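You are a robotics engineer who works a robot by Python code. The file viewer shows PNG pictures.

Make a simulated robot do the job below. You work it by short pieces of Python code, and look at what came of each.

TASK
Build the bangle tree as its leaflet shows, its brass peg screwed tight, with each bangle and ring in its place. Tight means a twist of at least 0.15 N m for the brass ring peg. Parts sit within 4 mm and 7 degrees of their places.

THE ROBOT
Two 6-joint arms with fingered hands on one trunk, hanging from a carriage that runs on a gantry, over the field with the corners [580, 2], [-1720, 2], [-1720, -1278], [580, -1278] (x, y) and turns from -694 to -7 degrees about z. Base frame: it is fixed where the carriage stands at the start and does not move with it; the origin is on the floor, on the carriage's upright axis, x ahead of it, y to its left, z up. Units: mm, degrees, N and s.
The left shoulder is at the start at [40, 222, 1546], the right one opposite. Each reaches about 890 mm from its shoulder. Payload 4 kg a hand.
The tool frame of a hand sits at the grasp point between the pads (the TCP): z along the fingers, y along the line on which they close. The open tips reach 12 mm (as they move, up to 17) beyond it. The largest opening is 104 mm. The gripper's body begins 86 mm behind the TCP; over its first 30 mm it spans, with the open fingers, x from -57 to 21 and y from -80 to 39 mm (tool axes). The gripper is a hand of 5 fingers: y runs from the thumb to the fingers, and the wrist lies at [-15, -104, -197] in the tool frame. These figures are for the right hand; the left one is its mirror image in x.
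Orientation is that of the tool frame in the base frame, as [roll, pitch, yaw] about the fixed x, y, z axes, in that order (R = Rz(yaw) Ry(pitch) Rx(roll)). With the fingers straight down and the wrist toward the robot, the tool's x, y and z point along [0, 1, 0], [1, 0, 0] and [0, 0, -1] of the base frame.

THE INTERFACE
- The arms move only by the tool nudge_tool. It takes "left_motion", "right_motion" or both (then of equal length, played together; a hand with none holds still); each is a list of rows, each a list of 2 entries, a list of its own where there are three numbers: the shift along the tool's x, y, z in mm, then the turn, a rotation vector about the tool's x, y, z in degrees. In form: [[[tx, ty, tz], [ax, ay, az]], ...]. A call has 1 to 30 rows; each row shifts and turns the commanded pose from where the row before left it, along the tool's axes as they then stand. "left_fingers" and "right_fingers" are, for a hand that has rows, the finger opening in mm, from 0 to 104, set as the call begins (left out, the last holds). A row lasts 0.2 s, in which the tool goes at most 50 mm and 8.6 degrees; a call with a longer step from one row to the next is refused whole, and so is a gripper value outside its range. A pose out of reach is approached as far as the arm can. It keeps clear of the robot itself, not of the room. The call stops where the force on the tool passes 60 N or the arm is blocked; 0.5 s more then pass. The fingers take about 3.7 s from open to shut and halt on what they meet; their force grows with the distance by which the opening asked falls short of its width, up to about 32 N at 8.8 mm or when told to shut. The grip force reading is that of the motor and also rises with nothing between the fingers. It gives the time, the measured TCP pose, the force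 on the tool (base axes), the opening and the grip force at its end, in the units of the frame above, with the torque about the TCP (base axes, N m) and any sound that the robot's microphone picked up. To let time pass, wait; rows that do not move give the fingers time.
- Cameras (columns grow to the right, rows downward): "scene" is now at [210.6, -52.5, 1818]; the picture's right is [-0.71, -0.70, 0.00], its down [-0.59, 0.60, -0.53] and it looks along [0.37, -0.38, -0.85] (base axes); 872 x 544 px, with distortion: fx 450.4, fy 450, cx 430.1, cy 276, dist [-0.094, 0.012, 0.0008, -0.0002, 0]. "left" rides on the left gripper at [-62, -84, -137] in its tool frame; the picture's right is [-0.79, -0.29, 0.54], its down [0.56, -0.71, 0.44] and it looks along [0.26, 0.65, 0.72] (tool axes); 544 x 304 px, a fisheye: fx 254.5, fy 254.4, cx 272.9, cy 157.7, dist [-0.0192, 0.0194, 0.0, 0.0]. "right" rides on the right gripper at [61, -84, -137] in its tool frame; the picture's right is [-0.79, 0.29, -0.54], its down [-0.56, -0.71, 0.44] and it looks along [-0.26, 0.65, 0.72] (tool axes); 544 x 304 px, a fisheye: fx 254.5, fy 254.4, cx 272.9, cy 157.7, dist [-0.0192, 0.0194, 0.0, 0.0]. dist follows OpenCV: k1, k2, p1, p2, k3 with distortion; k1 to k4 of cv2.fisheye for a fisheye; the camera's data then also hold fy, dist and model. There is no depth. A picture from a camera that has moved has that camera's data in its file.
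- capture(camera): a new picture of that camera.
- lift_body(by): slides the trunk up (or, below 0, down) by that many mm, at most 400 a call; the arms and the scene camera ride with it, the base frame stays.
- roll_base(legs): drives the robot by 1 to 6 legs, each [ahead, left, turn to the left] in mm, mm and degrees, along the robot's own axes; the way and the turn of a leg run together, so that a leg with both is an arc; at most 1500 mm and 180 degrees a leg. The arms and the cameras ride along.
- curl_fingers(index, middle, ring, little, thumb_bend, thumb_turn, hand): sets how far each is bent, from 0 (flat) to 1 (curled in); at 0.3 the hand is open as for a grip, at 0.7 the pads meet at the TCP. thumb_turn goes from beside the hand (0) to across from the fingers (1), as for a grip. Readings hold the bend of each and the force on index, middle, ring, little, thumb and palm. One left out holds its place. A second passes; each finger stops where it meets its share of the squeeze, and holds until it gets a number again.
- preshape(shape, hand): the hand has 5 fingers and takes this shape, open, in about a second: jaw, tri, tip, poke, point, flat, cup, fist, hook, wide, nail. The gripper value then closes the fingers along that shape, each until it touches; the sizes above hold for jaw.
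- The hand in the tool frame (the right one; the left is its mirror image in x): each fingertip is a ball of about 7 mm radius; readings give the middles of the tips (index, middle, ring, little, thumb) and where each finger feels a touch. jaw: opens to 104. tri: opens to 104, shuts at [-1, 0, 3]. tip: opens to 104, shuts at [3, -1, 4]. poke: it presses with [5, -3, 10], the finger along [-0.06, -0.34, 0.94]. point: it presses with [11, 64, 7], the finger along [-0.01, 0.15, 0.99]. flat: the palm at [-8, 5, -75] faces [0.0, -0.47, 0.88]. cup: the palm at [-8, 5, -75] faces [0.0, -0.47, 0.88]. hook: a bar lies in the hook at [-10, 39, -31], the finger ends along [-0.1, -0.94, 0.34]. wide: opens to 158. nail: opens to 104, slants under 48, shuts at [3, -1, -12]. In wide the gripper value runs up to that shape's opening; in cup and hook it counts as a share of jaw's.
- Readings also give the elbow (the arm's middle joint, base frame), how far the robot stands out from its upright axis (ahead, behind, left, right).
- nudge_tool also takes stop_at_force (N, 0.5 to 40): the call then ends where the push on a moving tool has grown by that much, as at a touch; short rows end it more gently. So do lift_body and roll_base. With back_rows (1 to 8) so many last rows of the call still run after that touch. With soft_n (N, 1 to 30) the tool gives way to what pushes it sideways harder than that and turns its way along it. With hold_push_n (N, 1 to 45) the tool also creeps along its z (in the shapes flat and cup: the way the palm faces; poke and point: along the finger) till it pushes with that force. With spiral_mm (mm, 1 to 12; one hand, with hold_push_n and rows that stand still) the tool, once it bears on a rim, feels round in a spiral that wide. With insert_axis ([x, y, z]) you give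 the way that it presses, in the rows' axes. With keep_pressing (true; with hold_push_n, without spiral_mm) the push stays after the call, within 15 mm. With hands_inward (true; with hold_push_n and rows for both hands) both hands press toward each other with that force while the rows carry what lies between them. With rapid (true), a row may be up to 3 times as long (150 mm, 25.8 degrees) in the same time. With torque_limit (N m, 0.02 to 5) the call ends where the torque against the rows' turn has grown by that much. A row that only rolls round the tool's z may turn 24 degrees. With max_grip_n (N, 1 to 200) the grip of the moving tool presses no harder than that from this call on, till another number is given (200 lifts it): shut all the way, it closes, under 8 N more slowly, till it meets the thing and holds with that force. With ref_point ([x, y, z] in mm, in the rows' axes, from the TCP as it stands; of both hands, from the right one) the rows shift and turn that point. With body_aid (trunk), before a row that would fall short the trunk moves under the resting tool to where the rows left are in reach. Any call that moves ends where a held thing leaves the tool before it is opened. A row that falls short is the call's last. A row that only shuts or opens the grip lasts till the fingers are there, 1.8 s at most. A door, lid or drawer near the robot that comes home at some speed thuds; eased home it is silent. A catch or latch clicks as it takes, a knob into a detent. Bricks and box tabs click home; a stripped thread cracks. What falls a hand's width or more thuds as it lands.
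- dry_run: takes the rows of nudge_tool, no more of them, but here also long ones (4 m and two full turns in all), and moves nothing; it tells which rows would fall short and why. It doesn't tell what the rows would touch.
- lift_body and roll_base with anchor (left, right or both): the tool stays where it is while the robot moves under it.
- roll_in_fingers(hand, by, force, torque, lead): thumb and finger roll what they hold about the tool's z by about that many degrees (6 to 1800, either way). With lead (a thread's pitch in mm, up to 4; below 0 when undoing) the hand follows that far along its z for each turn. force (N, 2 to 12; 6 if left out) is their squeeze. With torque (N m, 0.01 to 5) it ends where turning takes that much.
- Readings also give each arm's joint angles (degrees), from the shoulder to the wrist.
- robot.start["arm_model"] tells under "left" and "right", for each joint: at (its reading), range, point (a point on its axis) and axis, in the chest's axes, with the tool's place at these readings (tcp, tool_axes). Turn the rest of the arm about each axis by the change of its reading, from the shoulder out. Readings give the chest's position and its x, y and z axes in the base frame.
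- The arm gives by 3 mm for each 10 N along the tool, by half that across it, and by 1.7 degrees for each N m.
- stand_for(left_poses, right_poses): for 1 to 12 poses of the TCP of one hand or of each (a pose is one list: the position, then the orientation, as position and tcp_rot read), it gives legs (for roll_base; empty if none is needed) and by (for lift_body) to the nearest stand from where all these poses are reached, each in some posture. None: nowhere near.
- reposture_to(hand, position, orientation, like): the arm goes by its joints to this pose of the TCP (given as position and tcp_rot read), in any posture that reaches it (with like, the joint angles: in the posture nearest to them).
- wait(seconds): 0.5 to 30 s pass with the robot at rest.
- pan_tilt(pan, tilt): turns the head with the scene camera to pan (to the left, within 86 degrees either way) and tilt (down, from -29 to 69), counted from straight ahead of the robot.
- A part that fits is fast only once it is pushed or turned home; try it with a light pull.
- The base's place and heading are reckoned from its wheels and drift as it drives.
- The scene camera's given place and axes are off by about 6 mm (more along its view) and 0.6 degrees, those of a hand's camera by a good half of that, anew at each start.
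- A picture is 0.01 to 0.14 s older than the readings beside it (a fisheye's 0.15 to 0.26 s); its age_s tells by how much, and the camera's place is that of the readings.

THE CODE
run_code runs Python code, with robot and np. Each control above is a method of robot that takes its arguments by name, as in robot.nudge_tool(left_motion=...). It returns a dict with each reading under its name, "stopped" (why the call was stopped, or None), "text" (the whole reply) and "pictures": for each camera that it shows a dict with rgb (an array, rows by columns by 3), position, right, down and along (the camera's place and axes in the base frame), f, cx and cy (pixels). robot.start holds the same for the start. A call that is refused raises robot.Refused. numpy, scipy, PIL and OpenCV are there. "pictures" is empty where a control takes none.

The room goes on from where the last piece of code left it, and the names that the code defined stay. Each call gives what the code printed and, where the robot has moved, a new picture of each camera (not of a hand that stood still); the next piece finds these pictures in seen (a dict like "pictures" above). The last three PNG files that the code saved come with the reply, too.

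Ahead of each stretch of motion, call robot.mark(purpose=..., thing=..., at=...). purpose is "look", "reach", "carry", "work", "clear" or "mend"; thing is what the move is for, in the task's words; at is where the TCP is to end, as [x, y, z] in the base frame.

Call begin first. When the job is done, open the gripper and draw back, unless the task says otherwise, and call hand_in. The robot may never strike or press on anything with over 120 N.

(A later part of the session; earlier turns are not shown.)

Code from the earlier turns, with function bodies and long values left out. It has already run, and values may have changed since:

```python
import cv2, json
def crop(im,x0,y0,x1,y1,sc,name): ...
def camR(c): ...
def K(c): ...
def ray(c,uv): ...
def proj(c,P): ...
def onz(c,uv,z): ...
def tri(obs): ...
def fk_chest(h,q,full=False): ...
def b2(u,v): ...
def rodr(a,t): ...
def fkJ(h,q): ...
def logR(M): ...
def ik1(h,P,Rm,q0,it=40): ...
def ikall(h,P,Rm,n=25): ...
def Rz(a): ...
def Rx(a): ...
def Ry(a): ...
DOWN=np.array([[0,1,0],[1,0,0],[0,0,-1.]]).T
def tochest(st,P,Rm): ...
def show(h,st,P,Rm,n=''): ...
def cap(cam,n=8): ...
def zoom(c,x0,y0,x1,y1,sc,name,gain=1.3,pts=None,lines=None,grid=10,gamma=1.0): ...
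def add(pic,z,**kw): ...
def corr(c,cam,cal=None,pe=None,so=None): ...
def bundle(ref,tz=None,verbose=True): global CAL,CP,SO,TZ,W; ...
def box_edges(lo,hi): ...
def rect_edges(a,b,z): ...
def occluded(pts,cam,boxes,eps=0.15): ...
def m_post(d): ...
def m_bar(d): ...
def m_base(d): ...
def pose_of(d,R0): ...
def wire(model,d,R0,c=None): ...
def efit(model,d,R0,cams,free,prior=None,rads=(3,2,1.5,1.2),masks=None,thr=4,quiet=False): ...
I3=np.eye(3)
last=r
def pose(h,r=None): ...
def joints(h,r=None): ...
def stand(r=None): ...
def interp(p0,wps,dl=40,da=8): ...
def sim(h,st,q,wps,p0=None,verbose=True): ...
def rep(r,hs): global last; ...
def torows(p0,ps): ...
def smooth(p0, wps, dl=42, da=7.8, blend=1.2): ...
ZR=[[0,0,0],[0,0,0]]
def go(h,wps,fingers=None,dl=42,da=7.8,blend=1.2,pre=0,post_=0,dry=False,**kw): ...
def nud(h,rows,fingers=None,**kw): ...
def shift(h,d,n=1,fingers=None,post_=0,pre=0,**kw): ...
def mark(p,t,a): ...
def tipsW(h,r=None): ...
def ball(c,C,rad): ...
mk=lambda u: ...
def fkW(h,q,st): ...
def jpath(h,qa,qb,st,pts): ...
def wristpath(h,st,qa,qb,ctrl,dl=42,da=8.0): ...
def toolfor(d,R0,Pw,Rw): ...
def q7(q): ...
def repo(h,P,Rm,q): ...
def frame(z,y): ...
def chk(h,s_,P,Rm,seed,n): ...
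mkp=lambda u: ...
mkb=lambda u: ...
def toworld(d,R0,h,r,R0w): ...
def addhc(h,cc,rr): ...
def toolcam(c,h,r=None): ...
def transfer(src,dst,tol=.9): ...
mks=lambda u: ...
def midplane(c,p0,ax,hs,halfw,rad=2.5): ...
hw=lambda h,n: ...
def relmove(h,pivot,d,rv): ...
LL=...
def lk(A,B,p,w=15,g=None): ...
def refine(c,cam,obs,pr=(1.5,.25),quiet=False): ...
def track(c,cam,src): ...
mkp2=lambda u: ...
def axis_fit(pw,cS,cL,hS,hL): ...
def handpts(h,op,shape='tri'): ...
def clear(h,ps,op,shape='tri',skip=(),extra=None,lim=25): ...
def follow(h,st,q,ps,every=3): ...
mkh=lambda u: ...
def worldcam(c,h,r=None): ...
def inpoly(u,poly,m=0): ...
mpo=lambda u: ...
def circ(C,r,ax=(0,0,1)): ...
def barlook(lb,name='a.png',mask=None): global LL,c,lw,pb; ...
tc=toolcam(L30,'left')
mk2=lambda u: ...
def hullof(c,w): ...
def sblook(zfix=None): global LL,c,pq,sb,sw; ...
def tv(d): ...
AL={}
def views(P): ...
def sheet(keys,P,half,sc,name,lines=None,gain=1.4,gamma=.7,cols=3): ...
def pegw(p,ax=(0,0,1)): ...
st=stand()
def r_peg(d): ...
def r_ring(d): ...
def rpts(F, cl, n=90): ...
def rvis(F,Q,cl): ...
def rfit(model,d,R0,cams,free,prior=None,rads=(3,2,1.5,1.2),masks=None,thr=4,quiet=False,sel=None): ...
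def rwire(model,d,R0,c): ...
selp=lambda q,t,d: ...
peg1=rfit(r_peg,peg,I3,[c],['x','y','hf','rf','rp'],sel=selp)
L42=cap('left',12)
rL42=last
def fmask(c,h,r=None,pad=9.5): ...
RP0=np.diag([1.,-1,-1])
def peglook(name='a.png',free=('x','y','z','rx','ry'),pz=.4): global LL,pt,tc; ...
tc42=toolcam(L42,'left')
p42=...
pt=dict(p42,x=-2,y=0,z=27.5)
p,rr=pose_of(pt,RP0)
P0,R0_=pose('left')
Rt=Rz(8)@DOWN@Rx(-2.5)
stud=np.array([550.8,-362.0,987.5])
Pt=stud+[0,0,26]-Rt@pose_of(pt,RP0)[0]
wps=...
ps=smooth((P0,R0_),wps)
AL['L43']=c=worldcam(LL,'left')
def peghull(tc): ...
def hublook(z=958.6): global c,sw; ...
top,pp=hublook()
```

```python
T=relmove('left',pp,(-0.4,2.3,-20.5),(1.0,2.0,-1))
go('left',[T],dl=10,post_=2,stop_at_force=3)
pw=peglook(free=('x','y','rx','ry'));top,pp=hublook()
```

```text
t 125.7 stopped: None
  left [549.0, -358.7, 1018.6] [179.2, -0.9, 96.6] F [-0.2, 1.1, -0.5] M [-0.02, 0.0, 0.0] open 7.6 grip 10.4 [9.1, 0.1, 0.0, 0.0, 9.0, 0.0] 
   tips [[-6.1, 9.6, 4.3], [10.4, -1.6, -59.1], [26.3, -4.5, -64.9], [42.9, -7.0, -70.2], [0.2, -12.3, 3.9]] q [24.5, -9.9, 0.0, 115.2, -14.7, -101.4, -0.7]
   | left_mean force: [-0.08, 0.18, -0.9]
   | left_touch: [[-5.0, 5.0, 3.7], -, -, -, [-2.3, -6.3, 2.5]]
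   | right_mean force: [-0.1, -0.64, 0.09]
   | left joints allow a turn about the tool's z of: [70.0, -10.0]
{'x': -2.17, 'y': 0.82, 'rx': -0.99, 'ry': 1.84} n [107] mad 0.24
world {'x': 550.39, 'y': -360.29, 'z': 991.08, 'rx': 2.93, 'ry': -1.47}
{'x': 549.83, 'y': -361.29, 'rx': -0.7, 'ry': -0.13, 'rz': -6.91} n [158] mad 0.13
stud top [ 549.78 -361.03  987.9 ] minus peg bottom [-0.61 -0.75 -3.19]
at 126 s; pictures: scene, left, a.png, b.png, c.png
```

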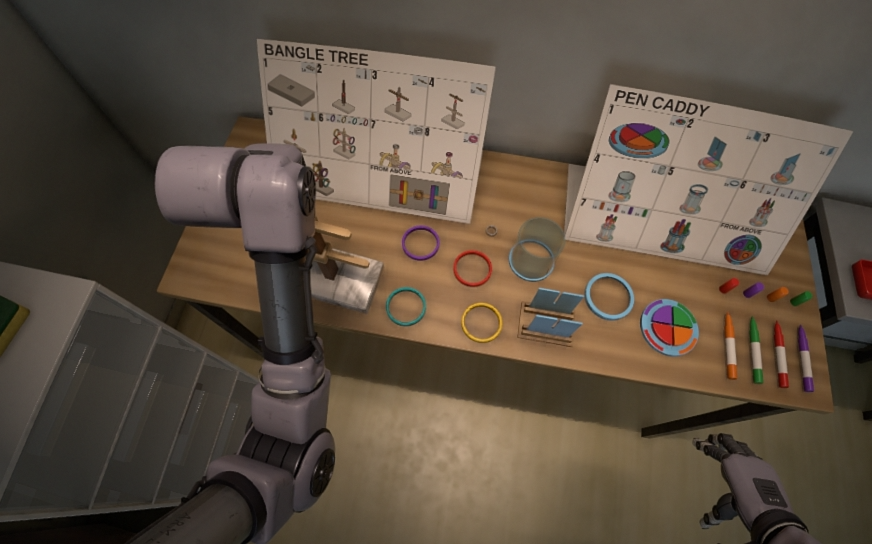

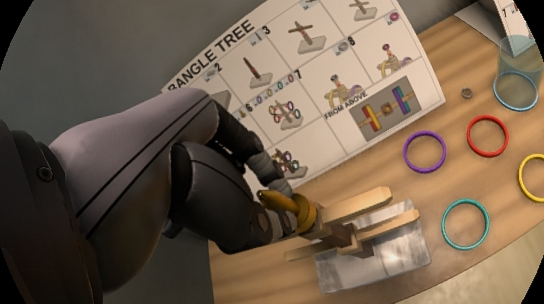

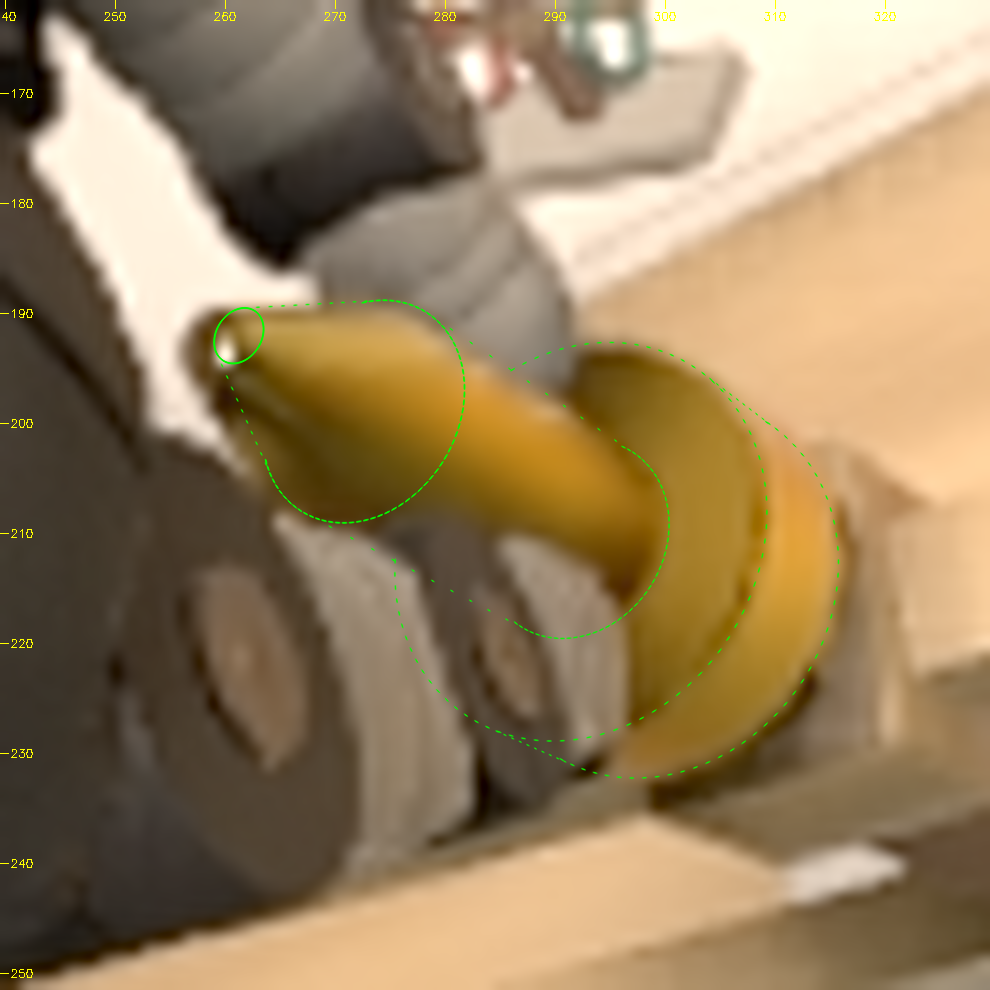

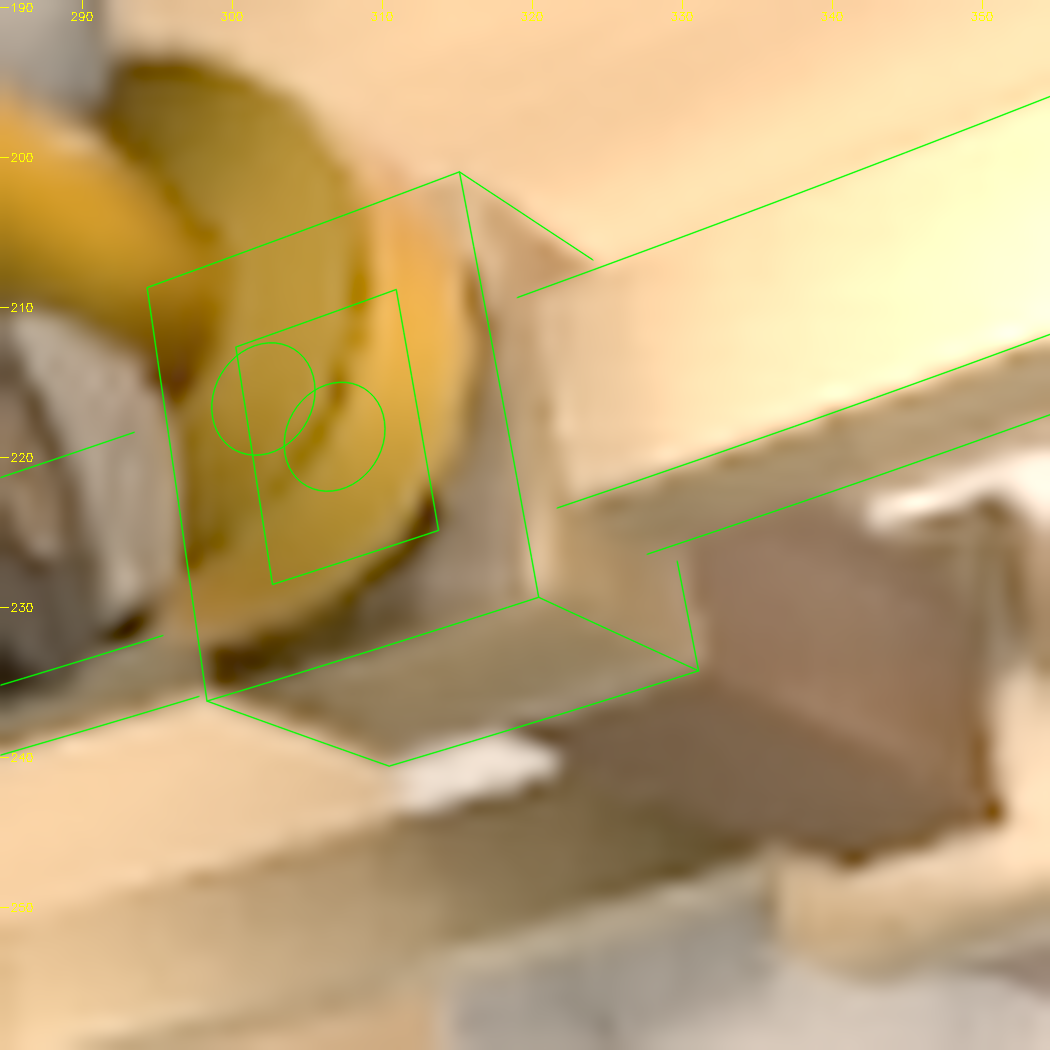

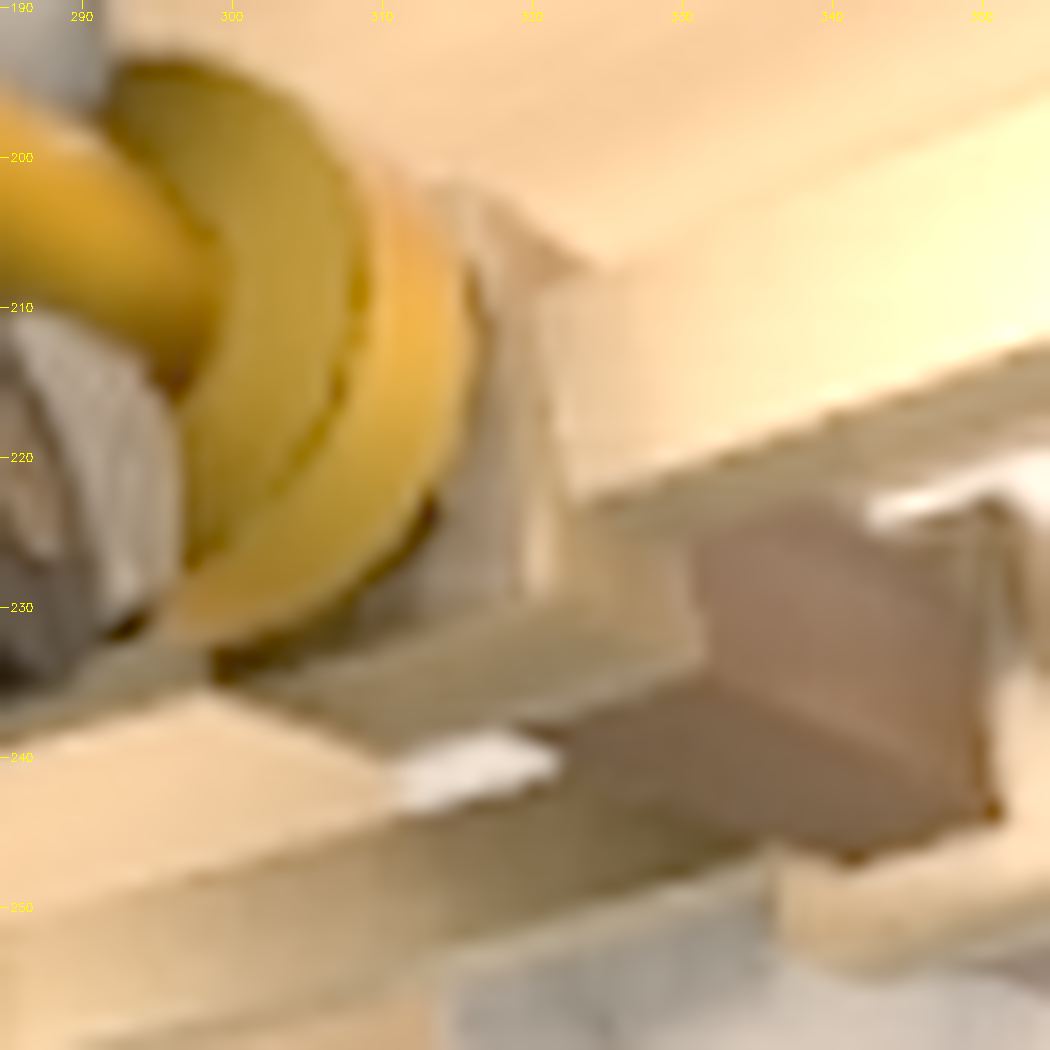

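```python
pt.update(x=-2.7,y=0.4,rx=0.5,ry=-1.2)
shift('left',(-0.2,0.1,-10),n=10,stop_at_force=3,post_=2)
pw=peglook(free=('x','y'));top,pp=hublook()
```

```text
t 128.3 stopped: None
  left [550.6, -359.4, 1008.8] [179.2, -0.9, 96.6] F [0.3, -0.2, 0.4] M [0.04, 0.0, 0.01] open 7.6 grip 10.2 [9.3, 0.0, 0.0, 0.0, 9.3, 0.0] 
   tips [[-6.1, 9.6, 4.3], [10.4, -1.6, -59.1], [26.3, -4.5, -64.9], [42.9, -7.0, -70.2], [0.2, -12.3, 3.9]] q [23.4, -9.7, 0.0, 114.7, -14.5, -99.9, -0.4]
   | left_mean force: [0.52, -0.04, 0.1]
   | left_touch: [[-4.6, 6.6, 4.1], -, -, -, [-2.1, -6.8, 2.6]]
   | right_mean force: [0.03, 0.02, -0.35]
   | left joints allow a turn about the tool's z of: [80.0, 0.0]
{'x': -2.93, 'y': -0.02} n [103] mad 0.26
world {'x': 551.25, 'y': -361.84, 'z': 981.26, 'rx': -0.26, 'ry': -0.33}
{'x': 550.64, 'y': -362.37, 'rx': 1.76, 'ry': -0.86, 'rz': -5.74} n [158] mad 0.16
stud top [ 550.32 -363.02  987.89] minus peg bottom [-0.93 -1.18  6.63]
at 128 s; pictures: scene, left, a.png, b.png, c.png
```

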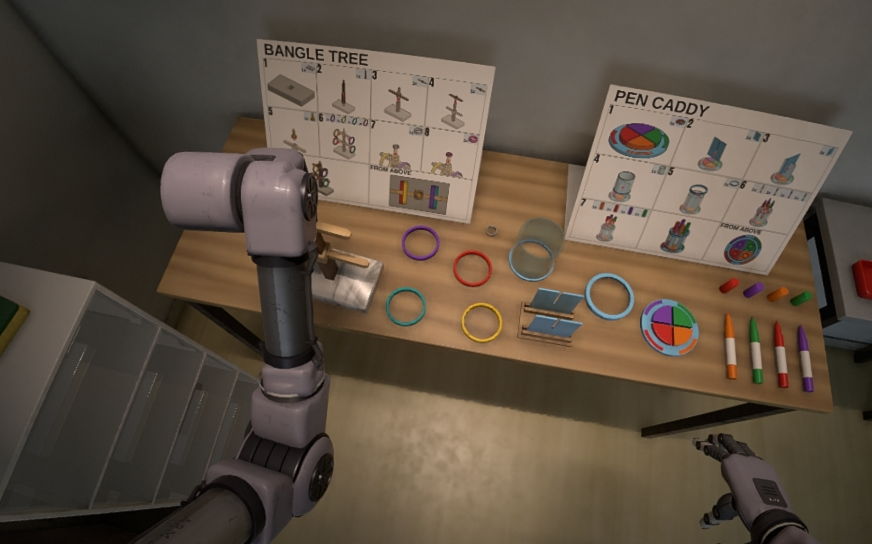

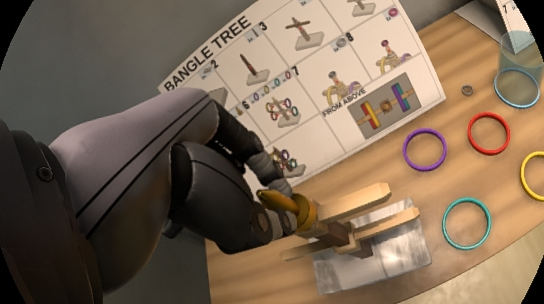

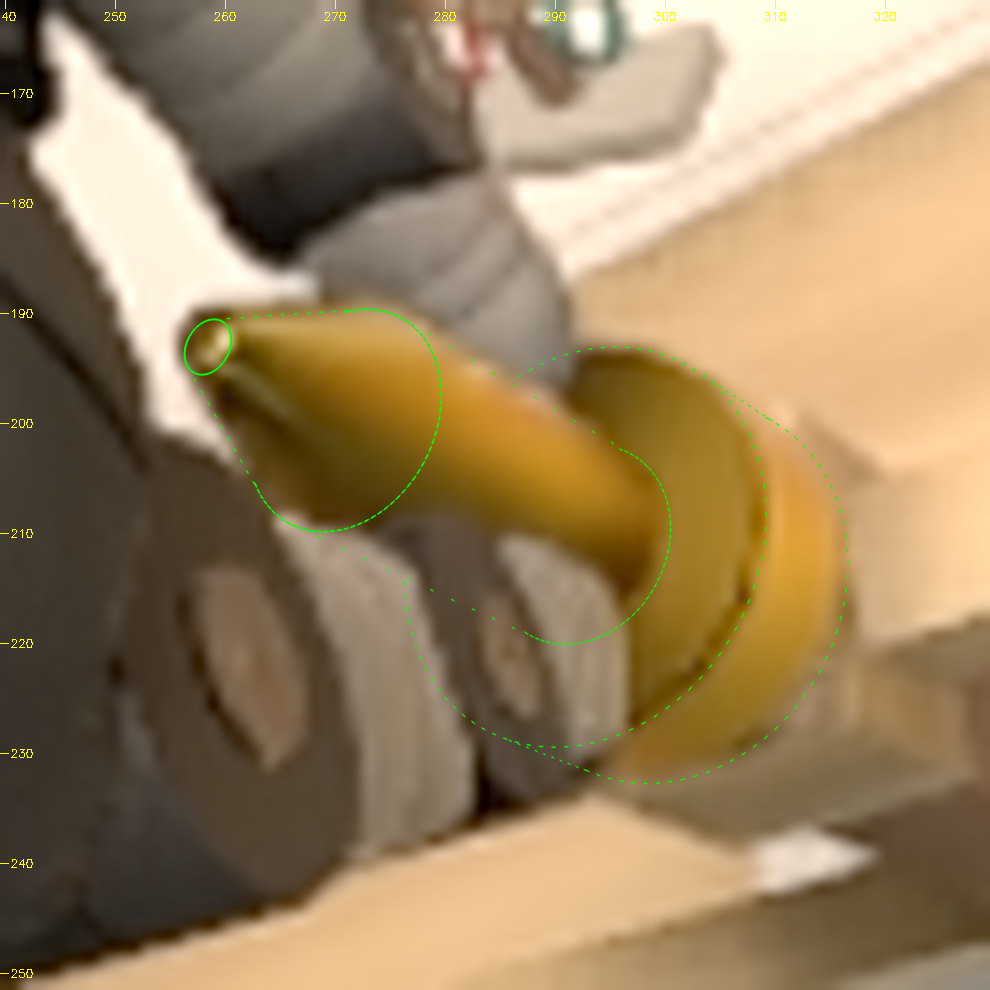

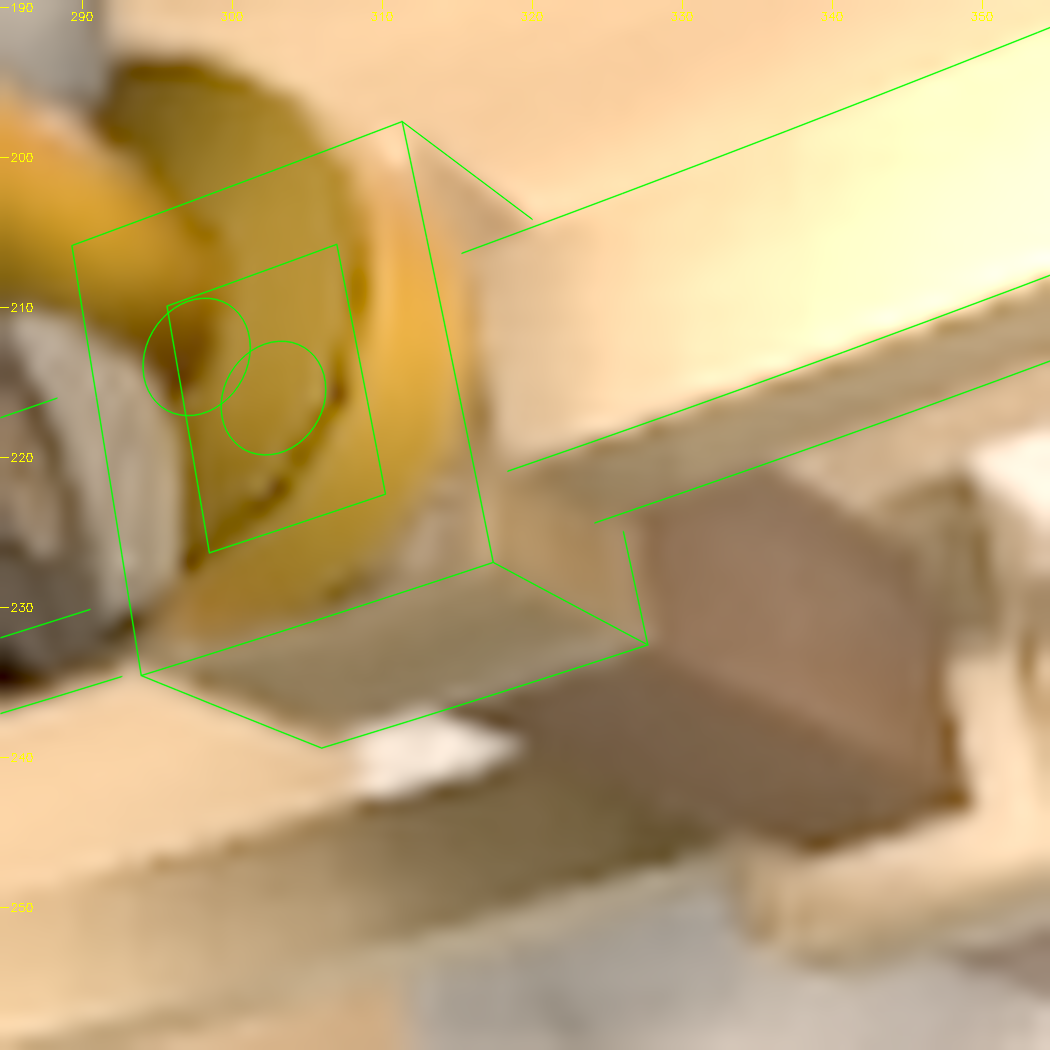

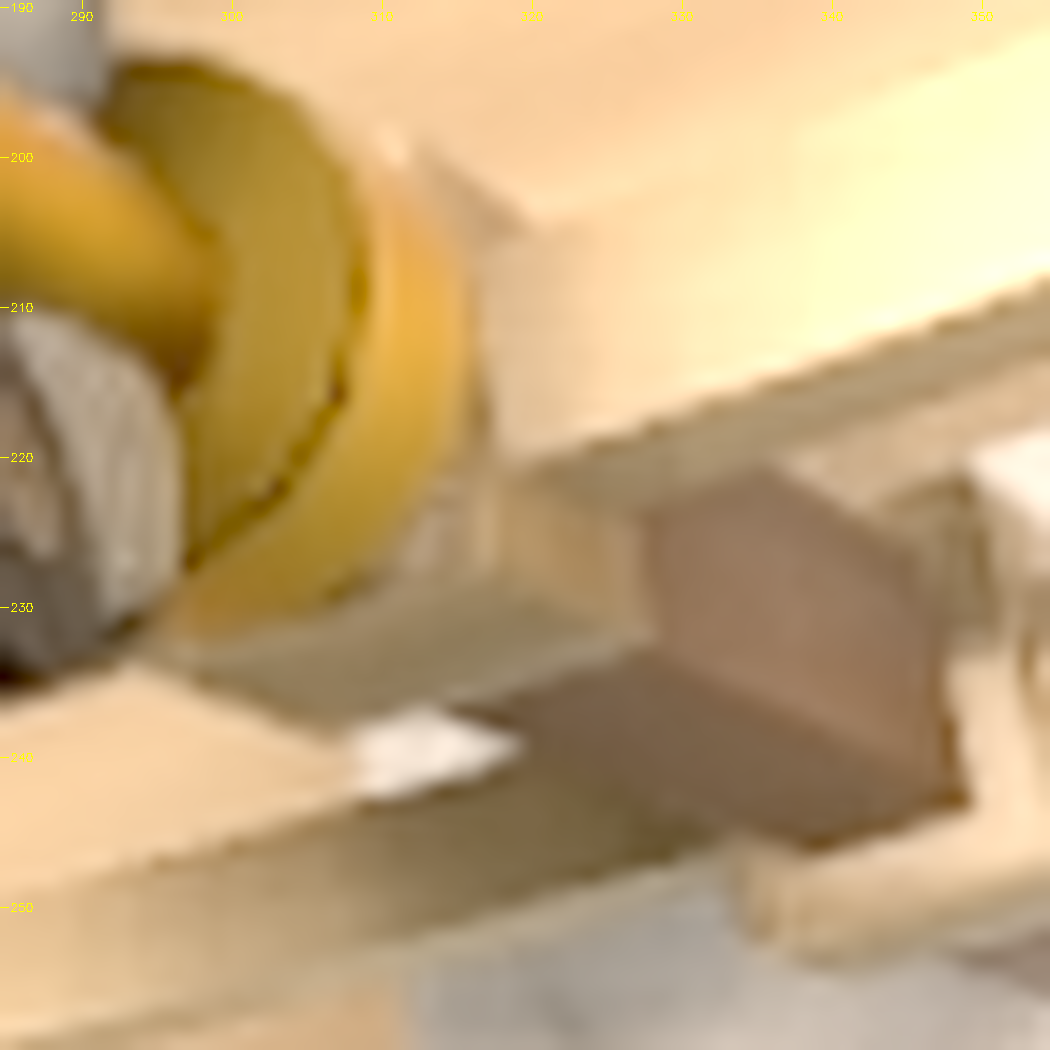

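```python
L44=LL;rL44=last
mark('work','brass peg',pose('left')[0]-[0,0,2])
shift('left',(0,0,-3),n=4,stop_at_force=2)
r=rep(robot.roll_in_fingers(hand='left',by=720,force=8,torque=0.05,lead=1.0),['left'])
```

```text
t 129.6 stopped: stopped in row 4 (left hand): the force on the tool changed by as much as was asked; the commanded pose now lies on the row's line, as far along as the tool got
  left [550.1, -359.2, 1008.7] [179.3, -1.1, 96.8] F [-0.6, 0.5, 1.0] M [0.02, -0.02, 0.02] open 7.7 grip 9.8 [9.7, 0.0, 0.1, 0.0, 9.6, 0.1] 
   tips [[-6.1, 9.6, 4.3], [10.4, -1.6, -59.1], [26.3, -4.5, -64.9], [42.9, -7.0, -70.2], [0.2, -12.3, 3.9]] q [23.4, -9.7, 0.0, 114.8, -14.5, -100.0, -0.4]
   | left_touch: [[-5.2, 6.1, 3.9], -, -, -, [-0.2, -6.8, 3.2]]
   | left joints allow a turn about the tool's z of: [80.0, 0.0]
   | stopped in row 4 (left hand): the force on the tool changed by as much as was asked; the commanded pose now lies on the row's line, as far along as the tool got
t 150.2 stopped: the grip shut on nothing
  left [550.9, -358.0, 1010.7] [-179.4, -1.1, 37.8] F [-0.1, 0.4, -0.1] M [0.03, 0.01, 0.0] open 0.0 grip 8.1 [0.0, 0.0, 0.0, 0.1, 0.0, 0.0] 
   tips [[-5.8, 0.7, 3.3], [9.8, -3.0, -55.8], [27.0, -6.2, -64.4], [41.6, -9.5, -68.7], [2.3, -5.8, 1.5]] q [28.4, 12.6, 0.0, 111.0, 42.6, -109.0, -31.0]
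   | left_mean force: [-0.4, 0.17, -0.11]
   | right_mean force: [0.08, 0.18, -0.07]
   | fingers rolled: 100.0
   | strokes: 3
at 150 s; pictures: scene, left
```

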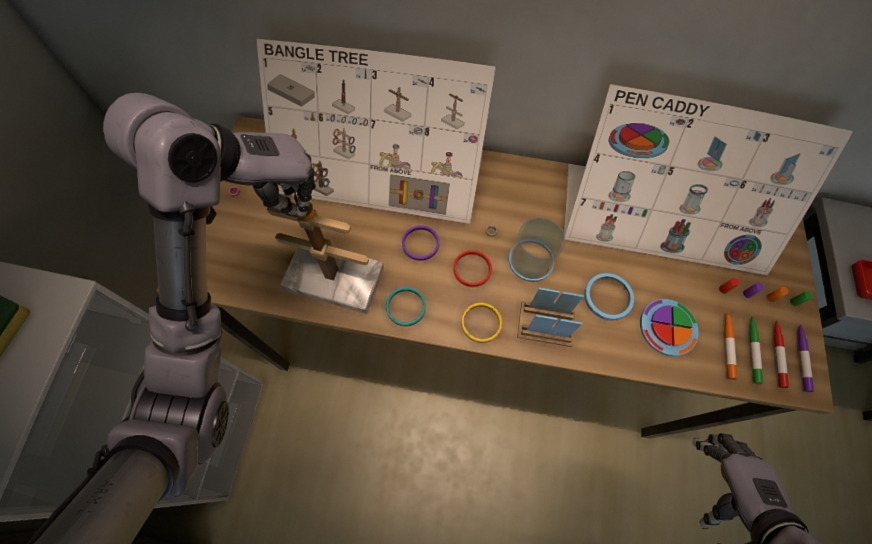

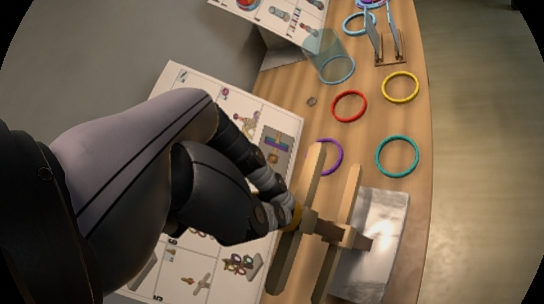

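```python
LL=cap('left',12);L45=LL;rL45=last;tc=toolcam(LL,'left');c=worldcam(LL,'left')
zoom(c,240,160,380,290,8,'a.png',gain=1.6,gamma=.6)
S45=cap('scene',10);zoom(S45,250,150,400,320,7,'b.png',gain=1.4,gamma=.7)
print(r['text'])
```

```text
time_s: 150.2
left_position: [550.9, -358.0, 1010.7]
left_tcp_rot: [-179.4, -1.1, 37.8]
left_ft_force: [-0.1, 0.4, -0.1]
left_mean force: [-0.4, 0.17, -0.11]
left_moment: [0.03, 0.01, 0.0]
left_opening: 0.0
left_grasp_force: 8.1
left_shape: tip
left_bend: [0.71, 0.99, 1.0, 1.0, 0.7, 1.0]
left_finger forces: [0.0, 0.0, 0.0, 0.1, 0.0, 0.0]
left_fingertips: [[-5.8, 0.7, 3.3], [9.8, -3.0, -55.8], [27.0, -6.2, -64.4], [41.6, -9.5, -68.7], [2.3, -5.8, 1.5]]
left_joint angles: [28.4, 12.6, 0.0, 111.0, 42.6, -109.0, -31.0]
left_elbow: [247.2, -306.3, 1015.6]
right_position: [303.0, -1027.0, 817.4]
right_tcp_rot: [-180.0, 0.0, 90.2]
right_ft_force: [0.3, 0.1, -0.4]
right_mean force: [0.08, 0.18, -0.07]
right_moment: [-0.01, 0.01, 0.01]
right_opening: 103.7
right_grasp_force: 0.1
right_shape: jaw
right_bend: [0.3, 0.3, 0.3, 0.3, 0.3, 0.98]
right_finger forces: [0.0, 0.0, 0.0, 0.1, 0.0, 0.1]
right_fingertips: [[10.6, 58.0, 2.6], [-10.6, 59.6, 4.1], [-31.5, 58.7, -0.1], [-55.0, 54.6, -17.9], [-0.5, -58.9, 1.3]]
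right_joint angles: [-55.9, 61.9, 0.0, 120.1, -5.3, -28.8, 66.5]
right_elbow: [-57.4, -1133.0, 1176.9]
trunk travel left (down, up): [-469.0, 331.0]
robot x, y, heading: [23.2, -604.5, 0.1]
stands out: [595.0, 152.0, 387.0, 606.0]
chest position: [19.3, -606.4, 1295.9]
chest axes: [[1.0, 0.0031, 0.0], [-0.0031, 1.0, 0.0], [0.0, 0.0, 1.0]]
head pan, tilt: [10.0, 66.0]
fingers rolled: 100.0
strokes: 3
stopped: the grip shut on nothing
at 150 s; pictures: a.png, b.png
```

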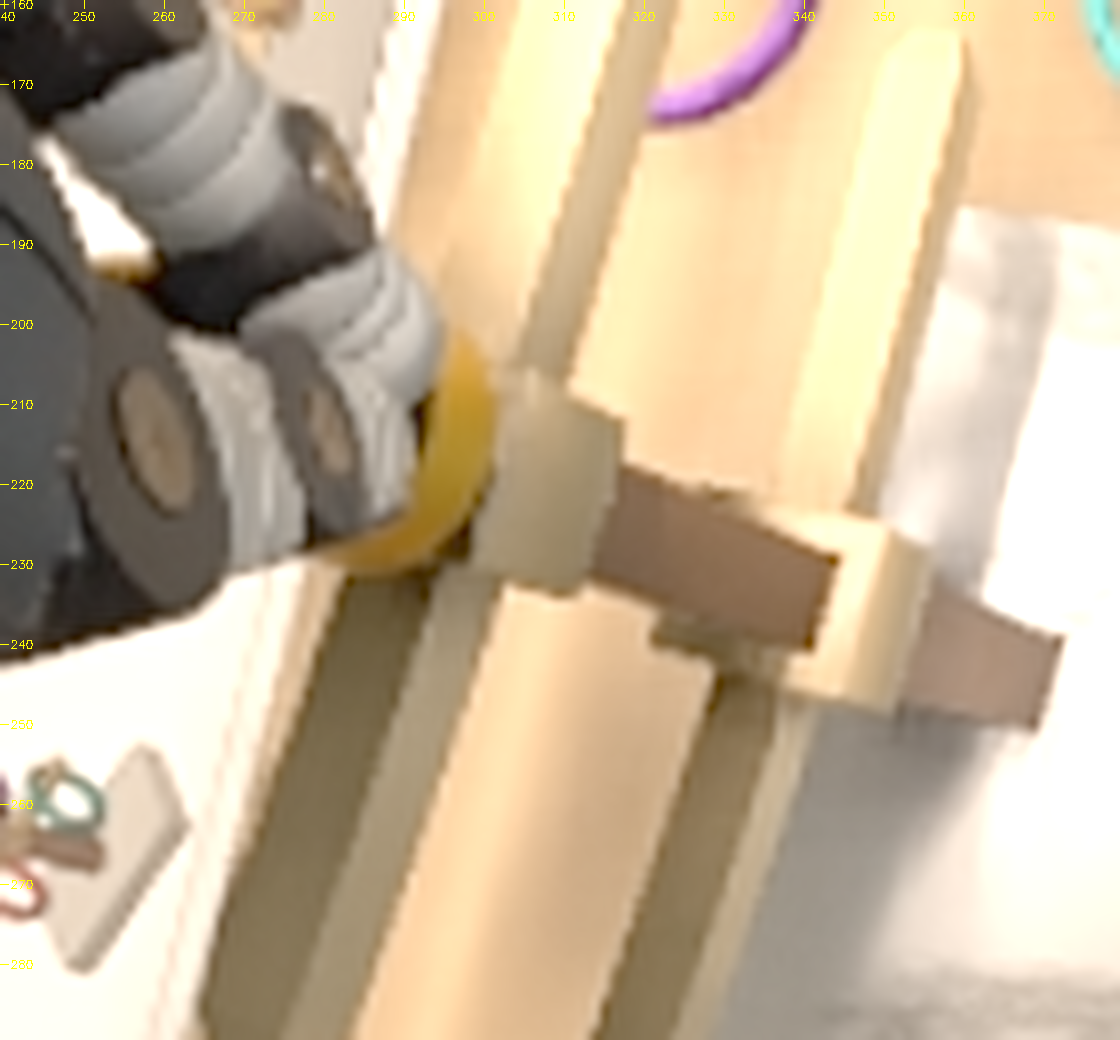

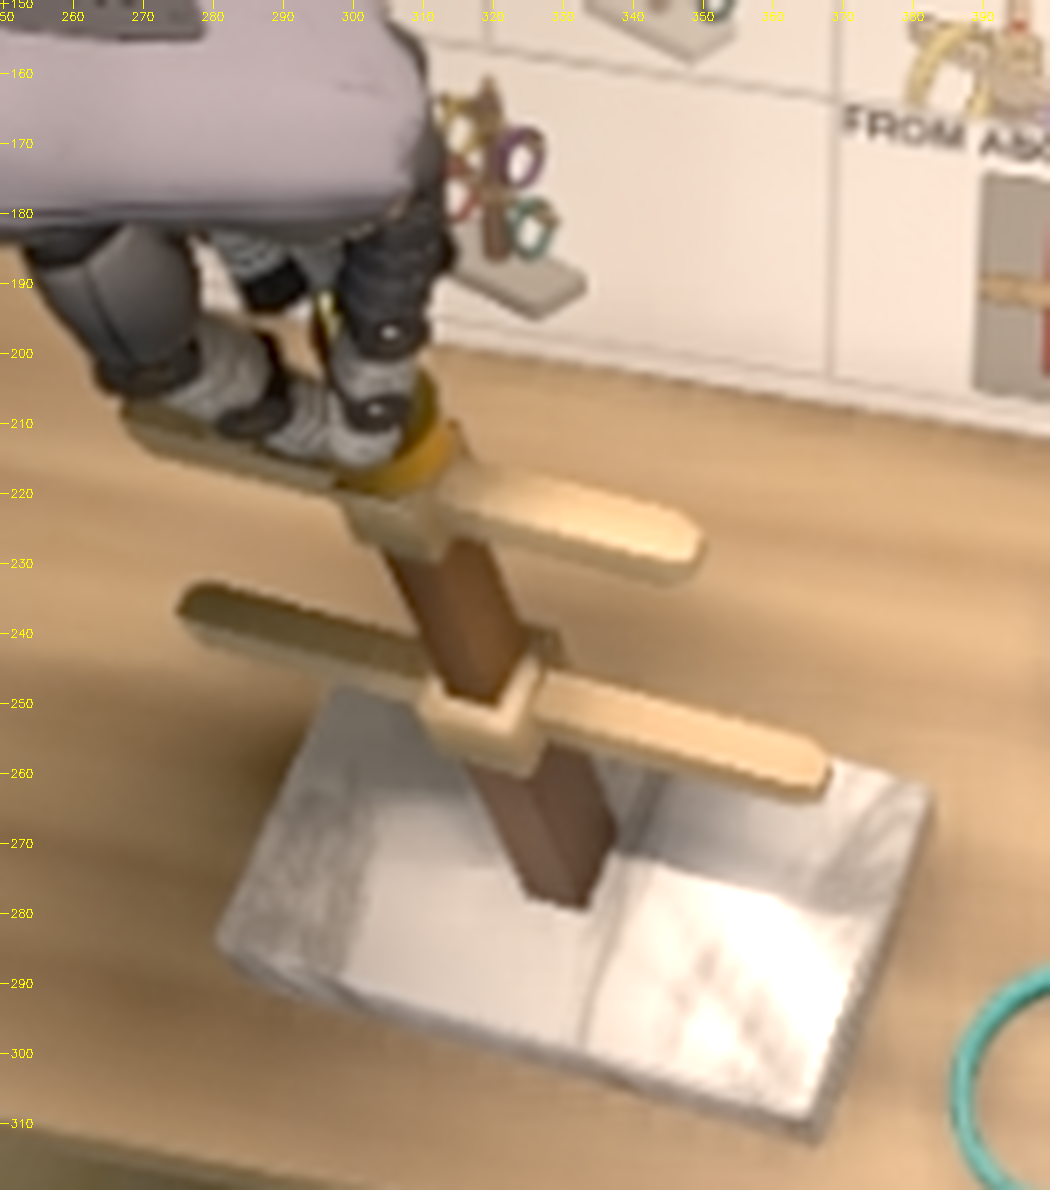

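```python
mark('mend','brass peg',pose('left')[0]-[0,0,17])
nud('left',[ZR]*6,fingers=42)
pt.update(x=3,y=0,z=29,rx=0,ry=0)
LL=cap('left',12);tc=toolcam(LL,'left');c=worldcam(LL,'left')
zoom(tc,240,160,380,290,8,'a.png',gain=1.6,gamma=.6,lines=rwire(r_peg,pt,RP0,tc))
```

```text
t 152.3 stopped: None
  left [551.0, -358.0, 1010.7] [-179.4, -1.1, 37.8] F [0.3, -0.5, -0.9] M [-0.01, -0.01, 0.02] open 40.8 grip 0.1 [0.0, 0.1, 0.0, 0.0, 0.0, 0.0] 
   tips [[-7.5, 27.1, 4.4], [9.6, -4.6, -47.1], [26.2, -6.9, -54.4], [42.0, -9.9, -62.7], [-0.4, -29.4, 2.4]] q [28.5, 12.6, 0.0, 111.0, 42.6, -109.0, -31.0]
   | left_mean force: [-0.21, 0.01, -0.13]
   | right_mean force: [0.03, -0.04, -0.07]
   | left joints allow a turn about the tool's z of: [20.0, -60.0]
at 152 s; pictures: scene, left, a.png
```

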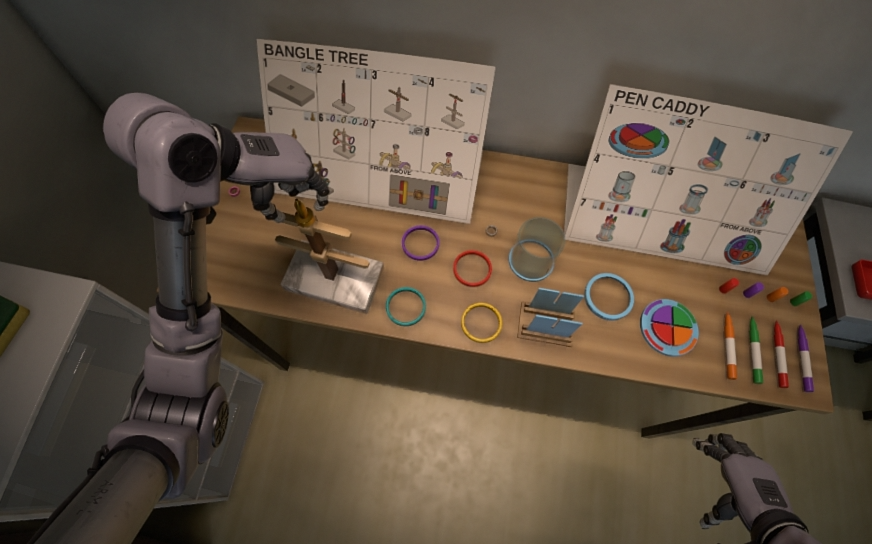

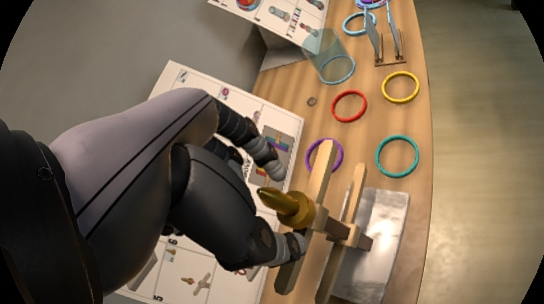

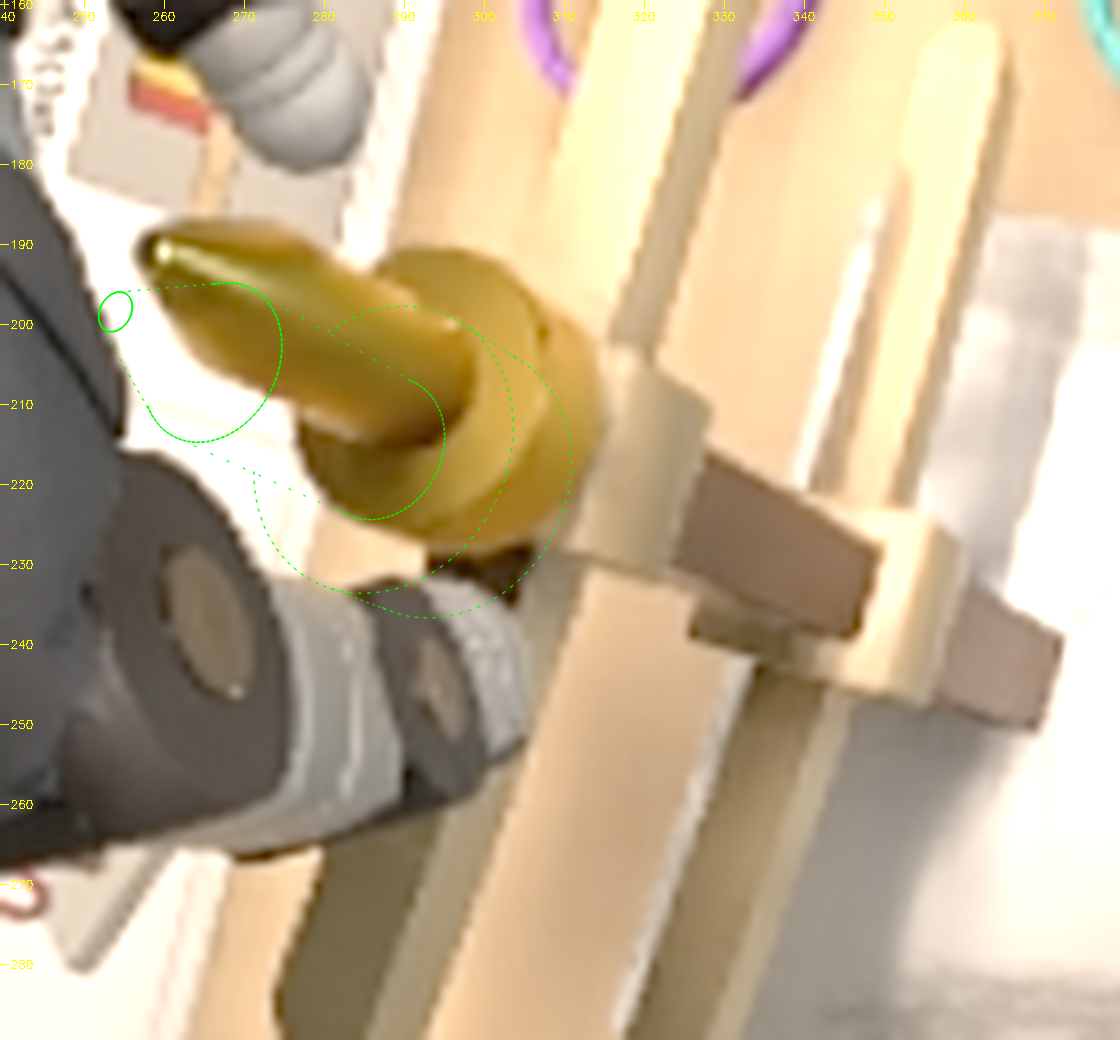

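```python
pt.update(x=-2.5,y=3,z=29.2,rx=0,ry=0)
pw=peglook(free=('x','y','rx','ry'))
sw.update(x=550.3,y=-362.3,rx=0,ry=0,rz=-7)
top,pp=hublook()
L46=LL;rL46=last;AL['L46']=c
```

```text
{'x': -2.73, 'y': 3.83, 'rx': 0.43, 'ry': -1.84} n [210] mad 0.19
world {'x': 551.45, 'y': -362.11, 'z': 981.41, 'rx': 0.36, 'ry': 1.22}
{'x': 550.43, 'y': -361.9, 'rx': 0.17, 'ry': -0.43, 'rz': -6.14} n [174] mad 0.16
stud top [ 550.27 -361.97  987.9 ] minus peg bottom [-1.17  0.14  6.48]
at 152 s; pictures: a.png, b.png, c.png
```

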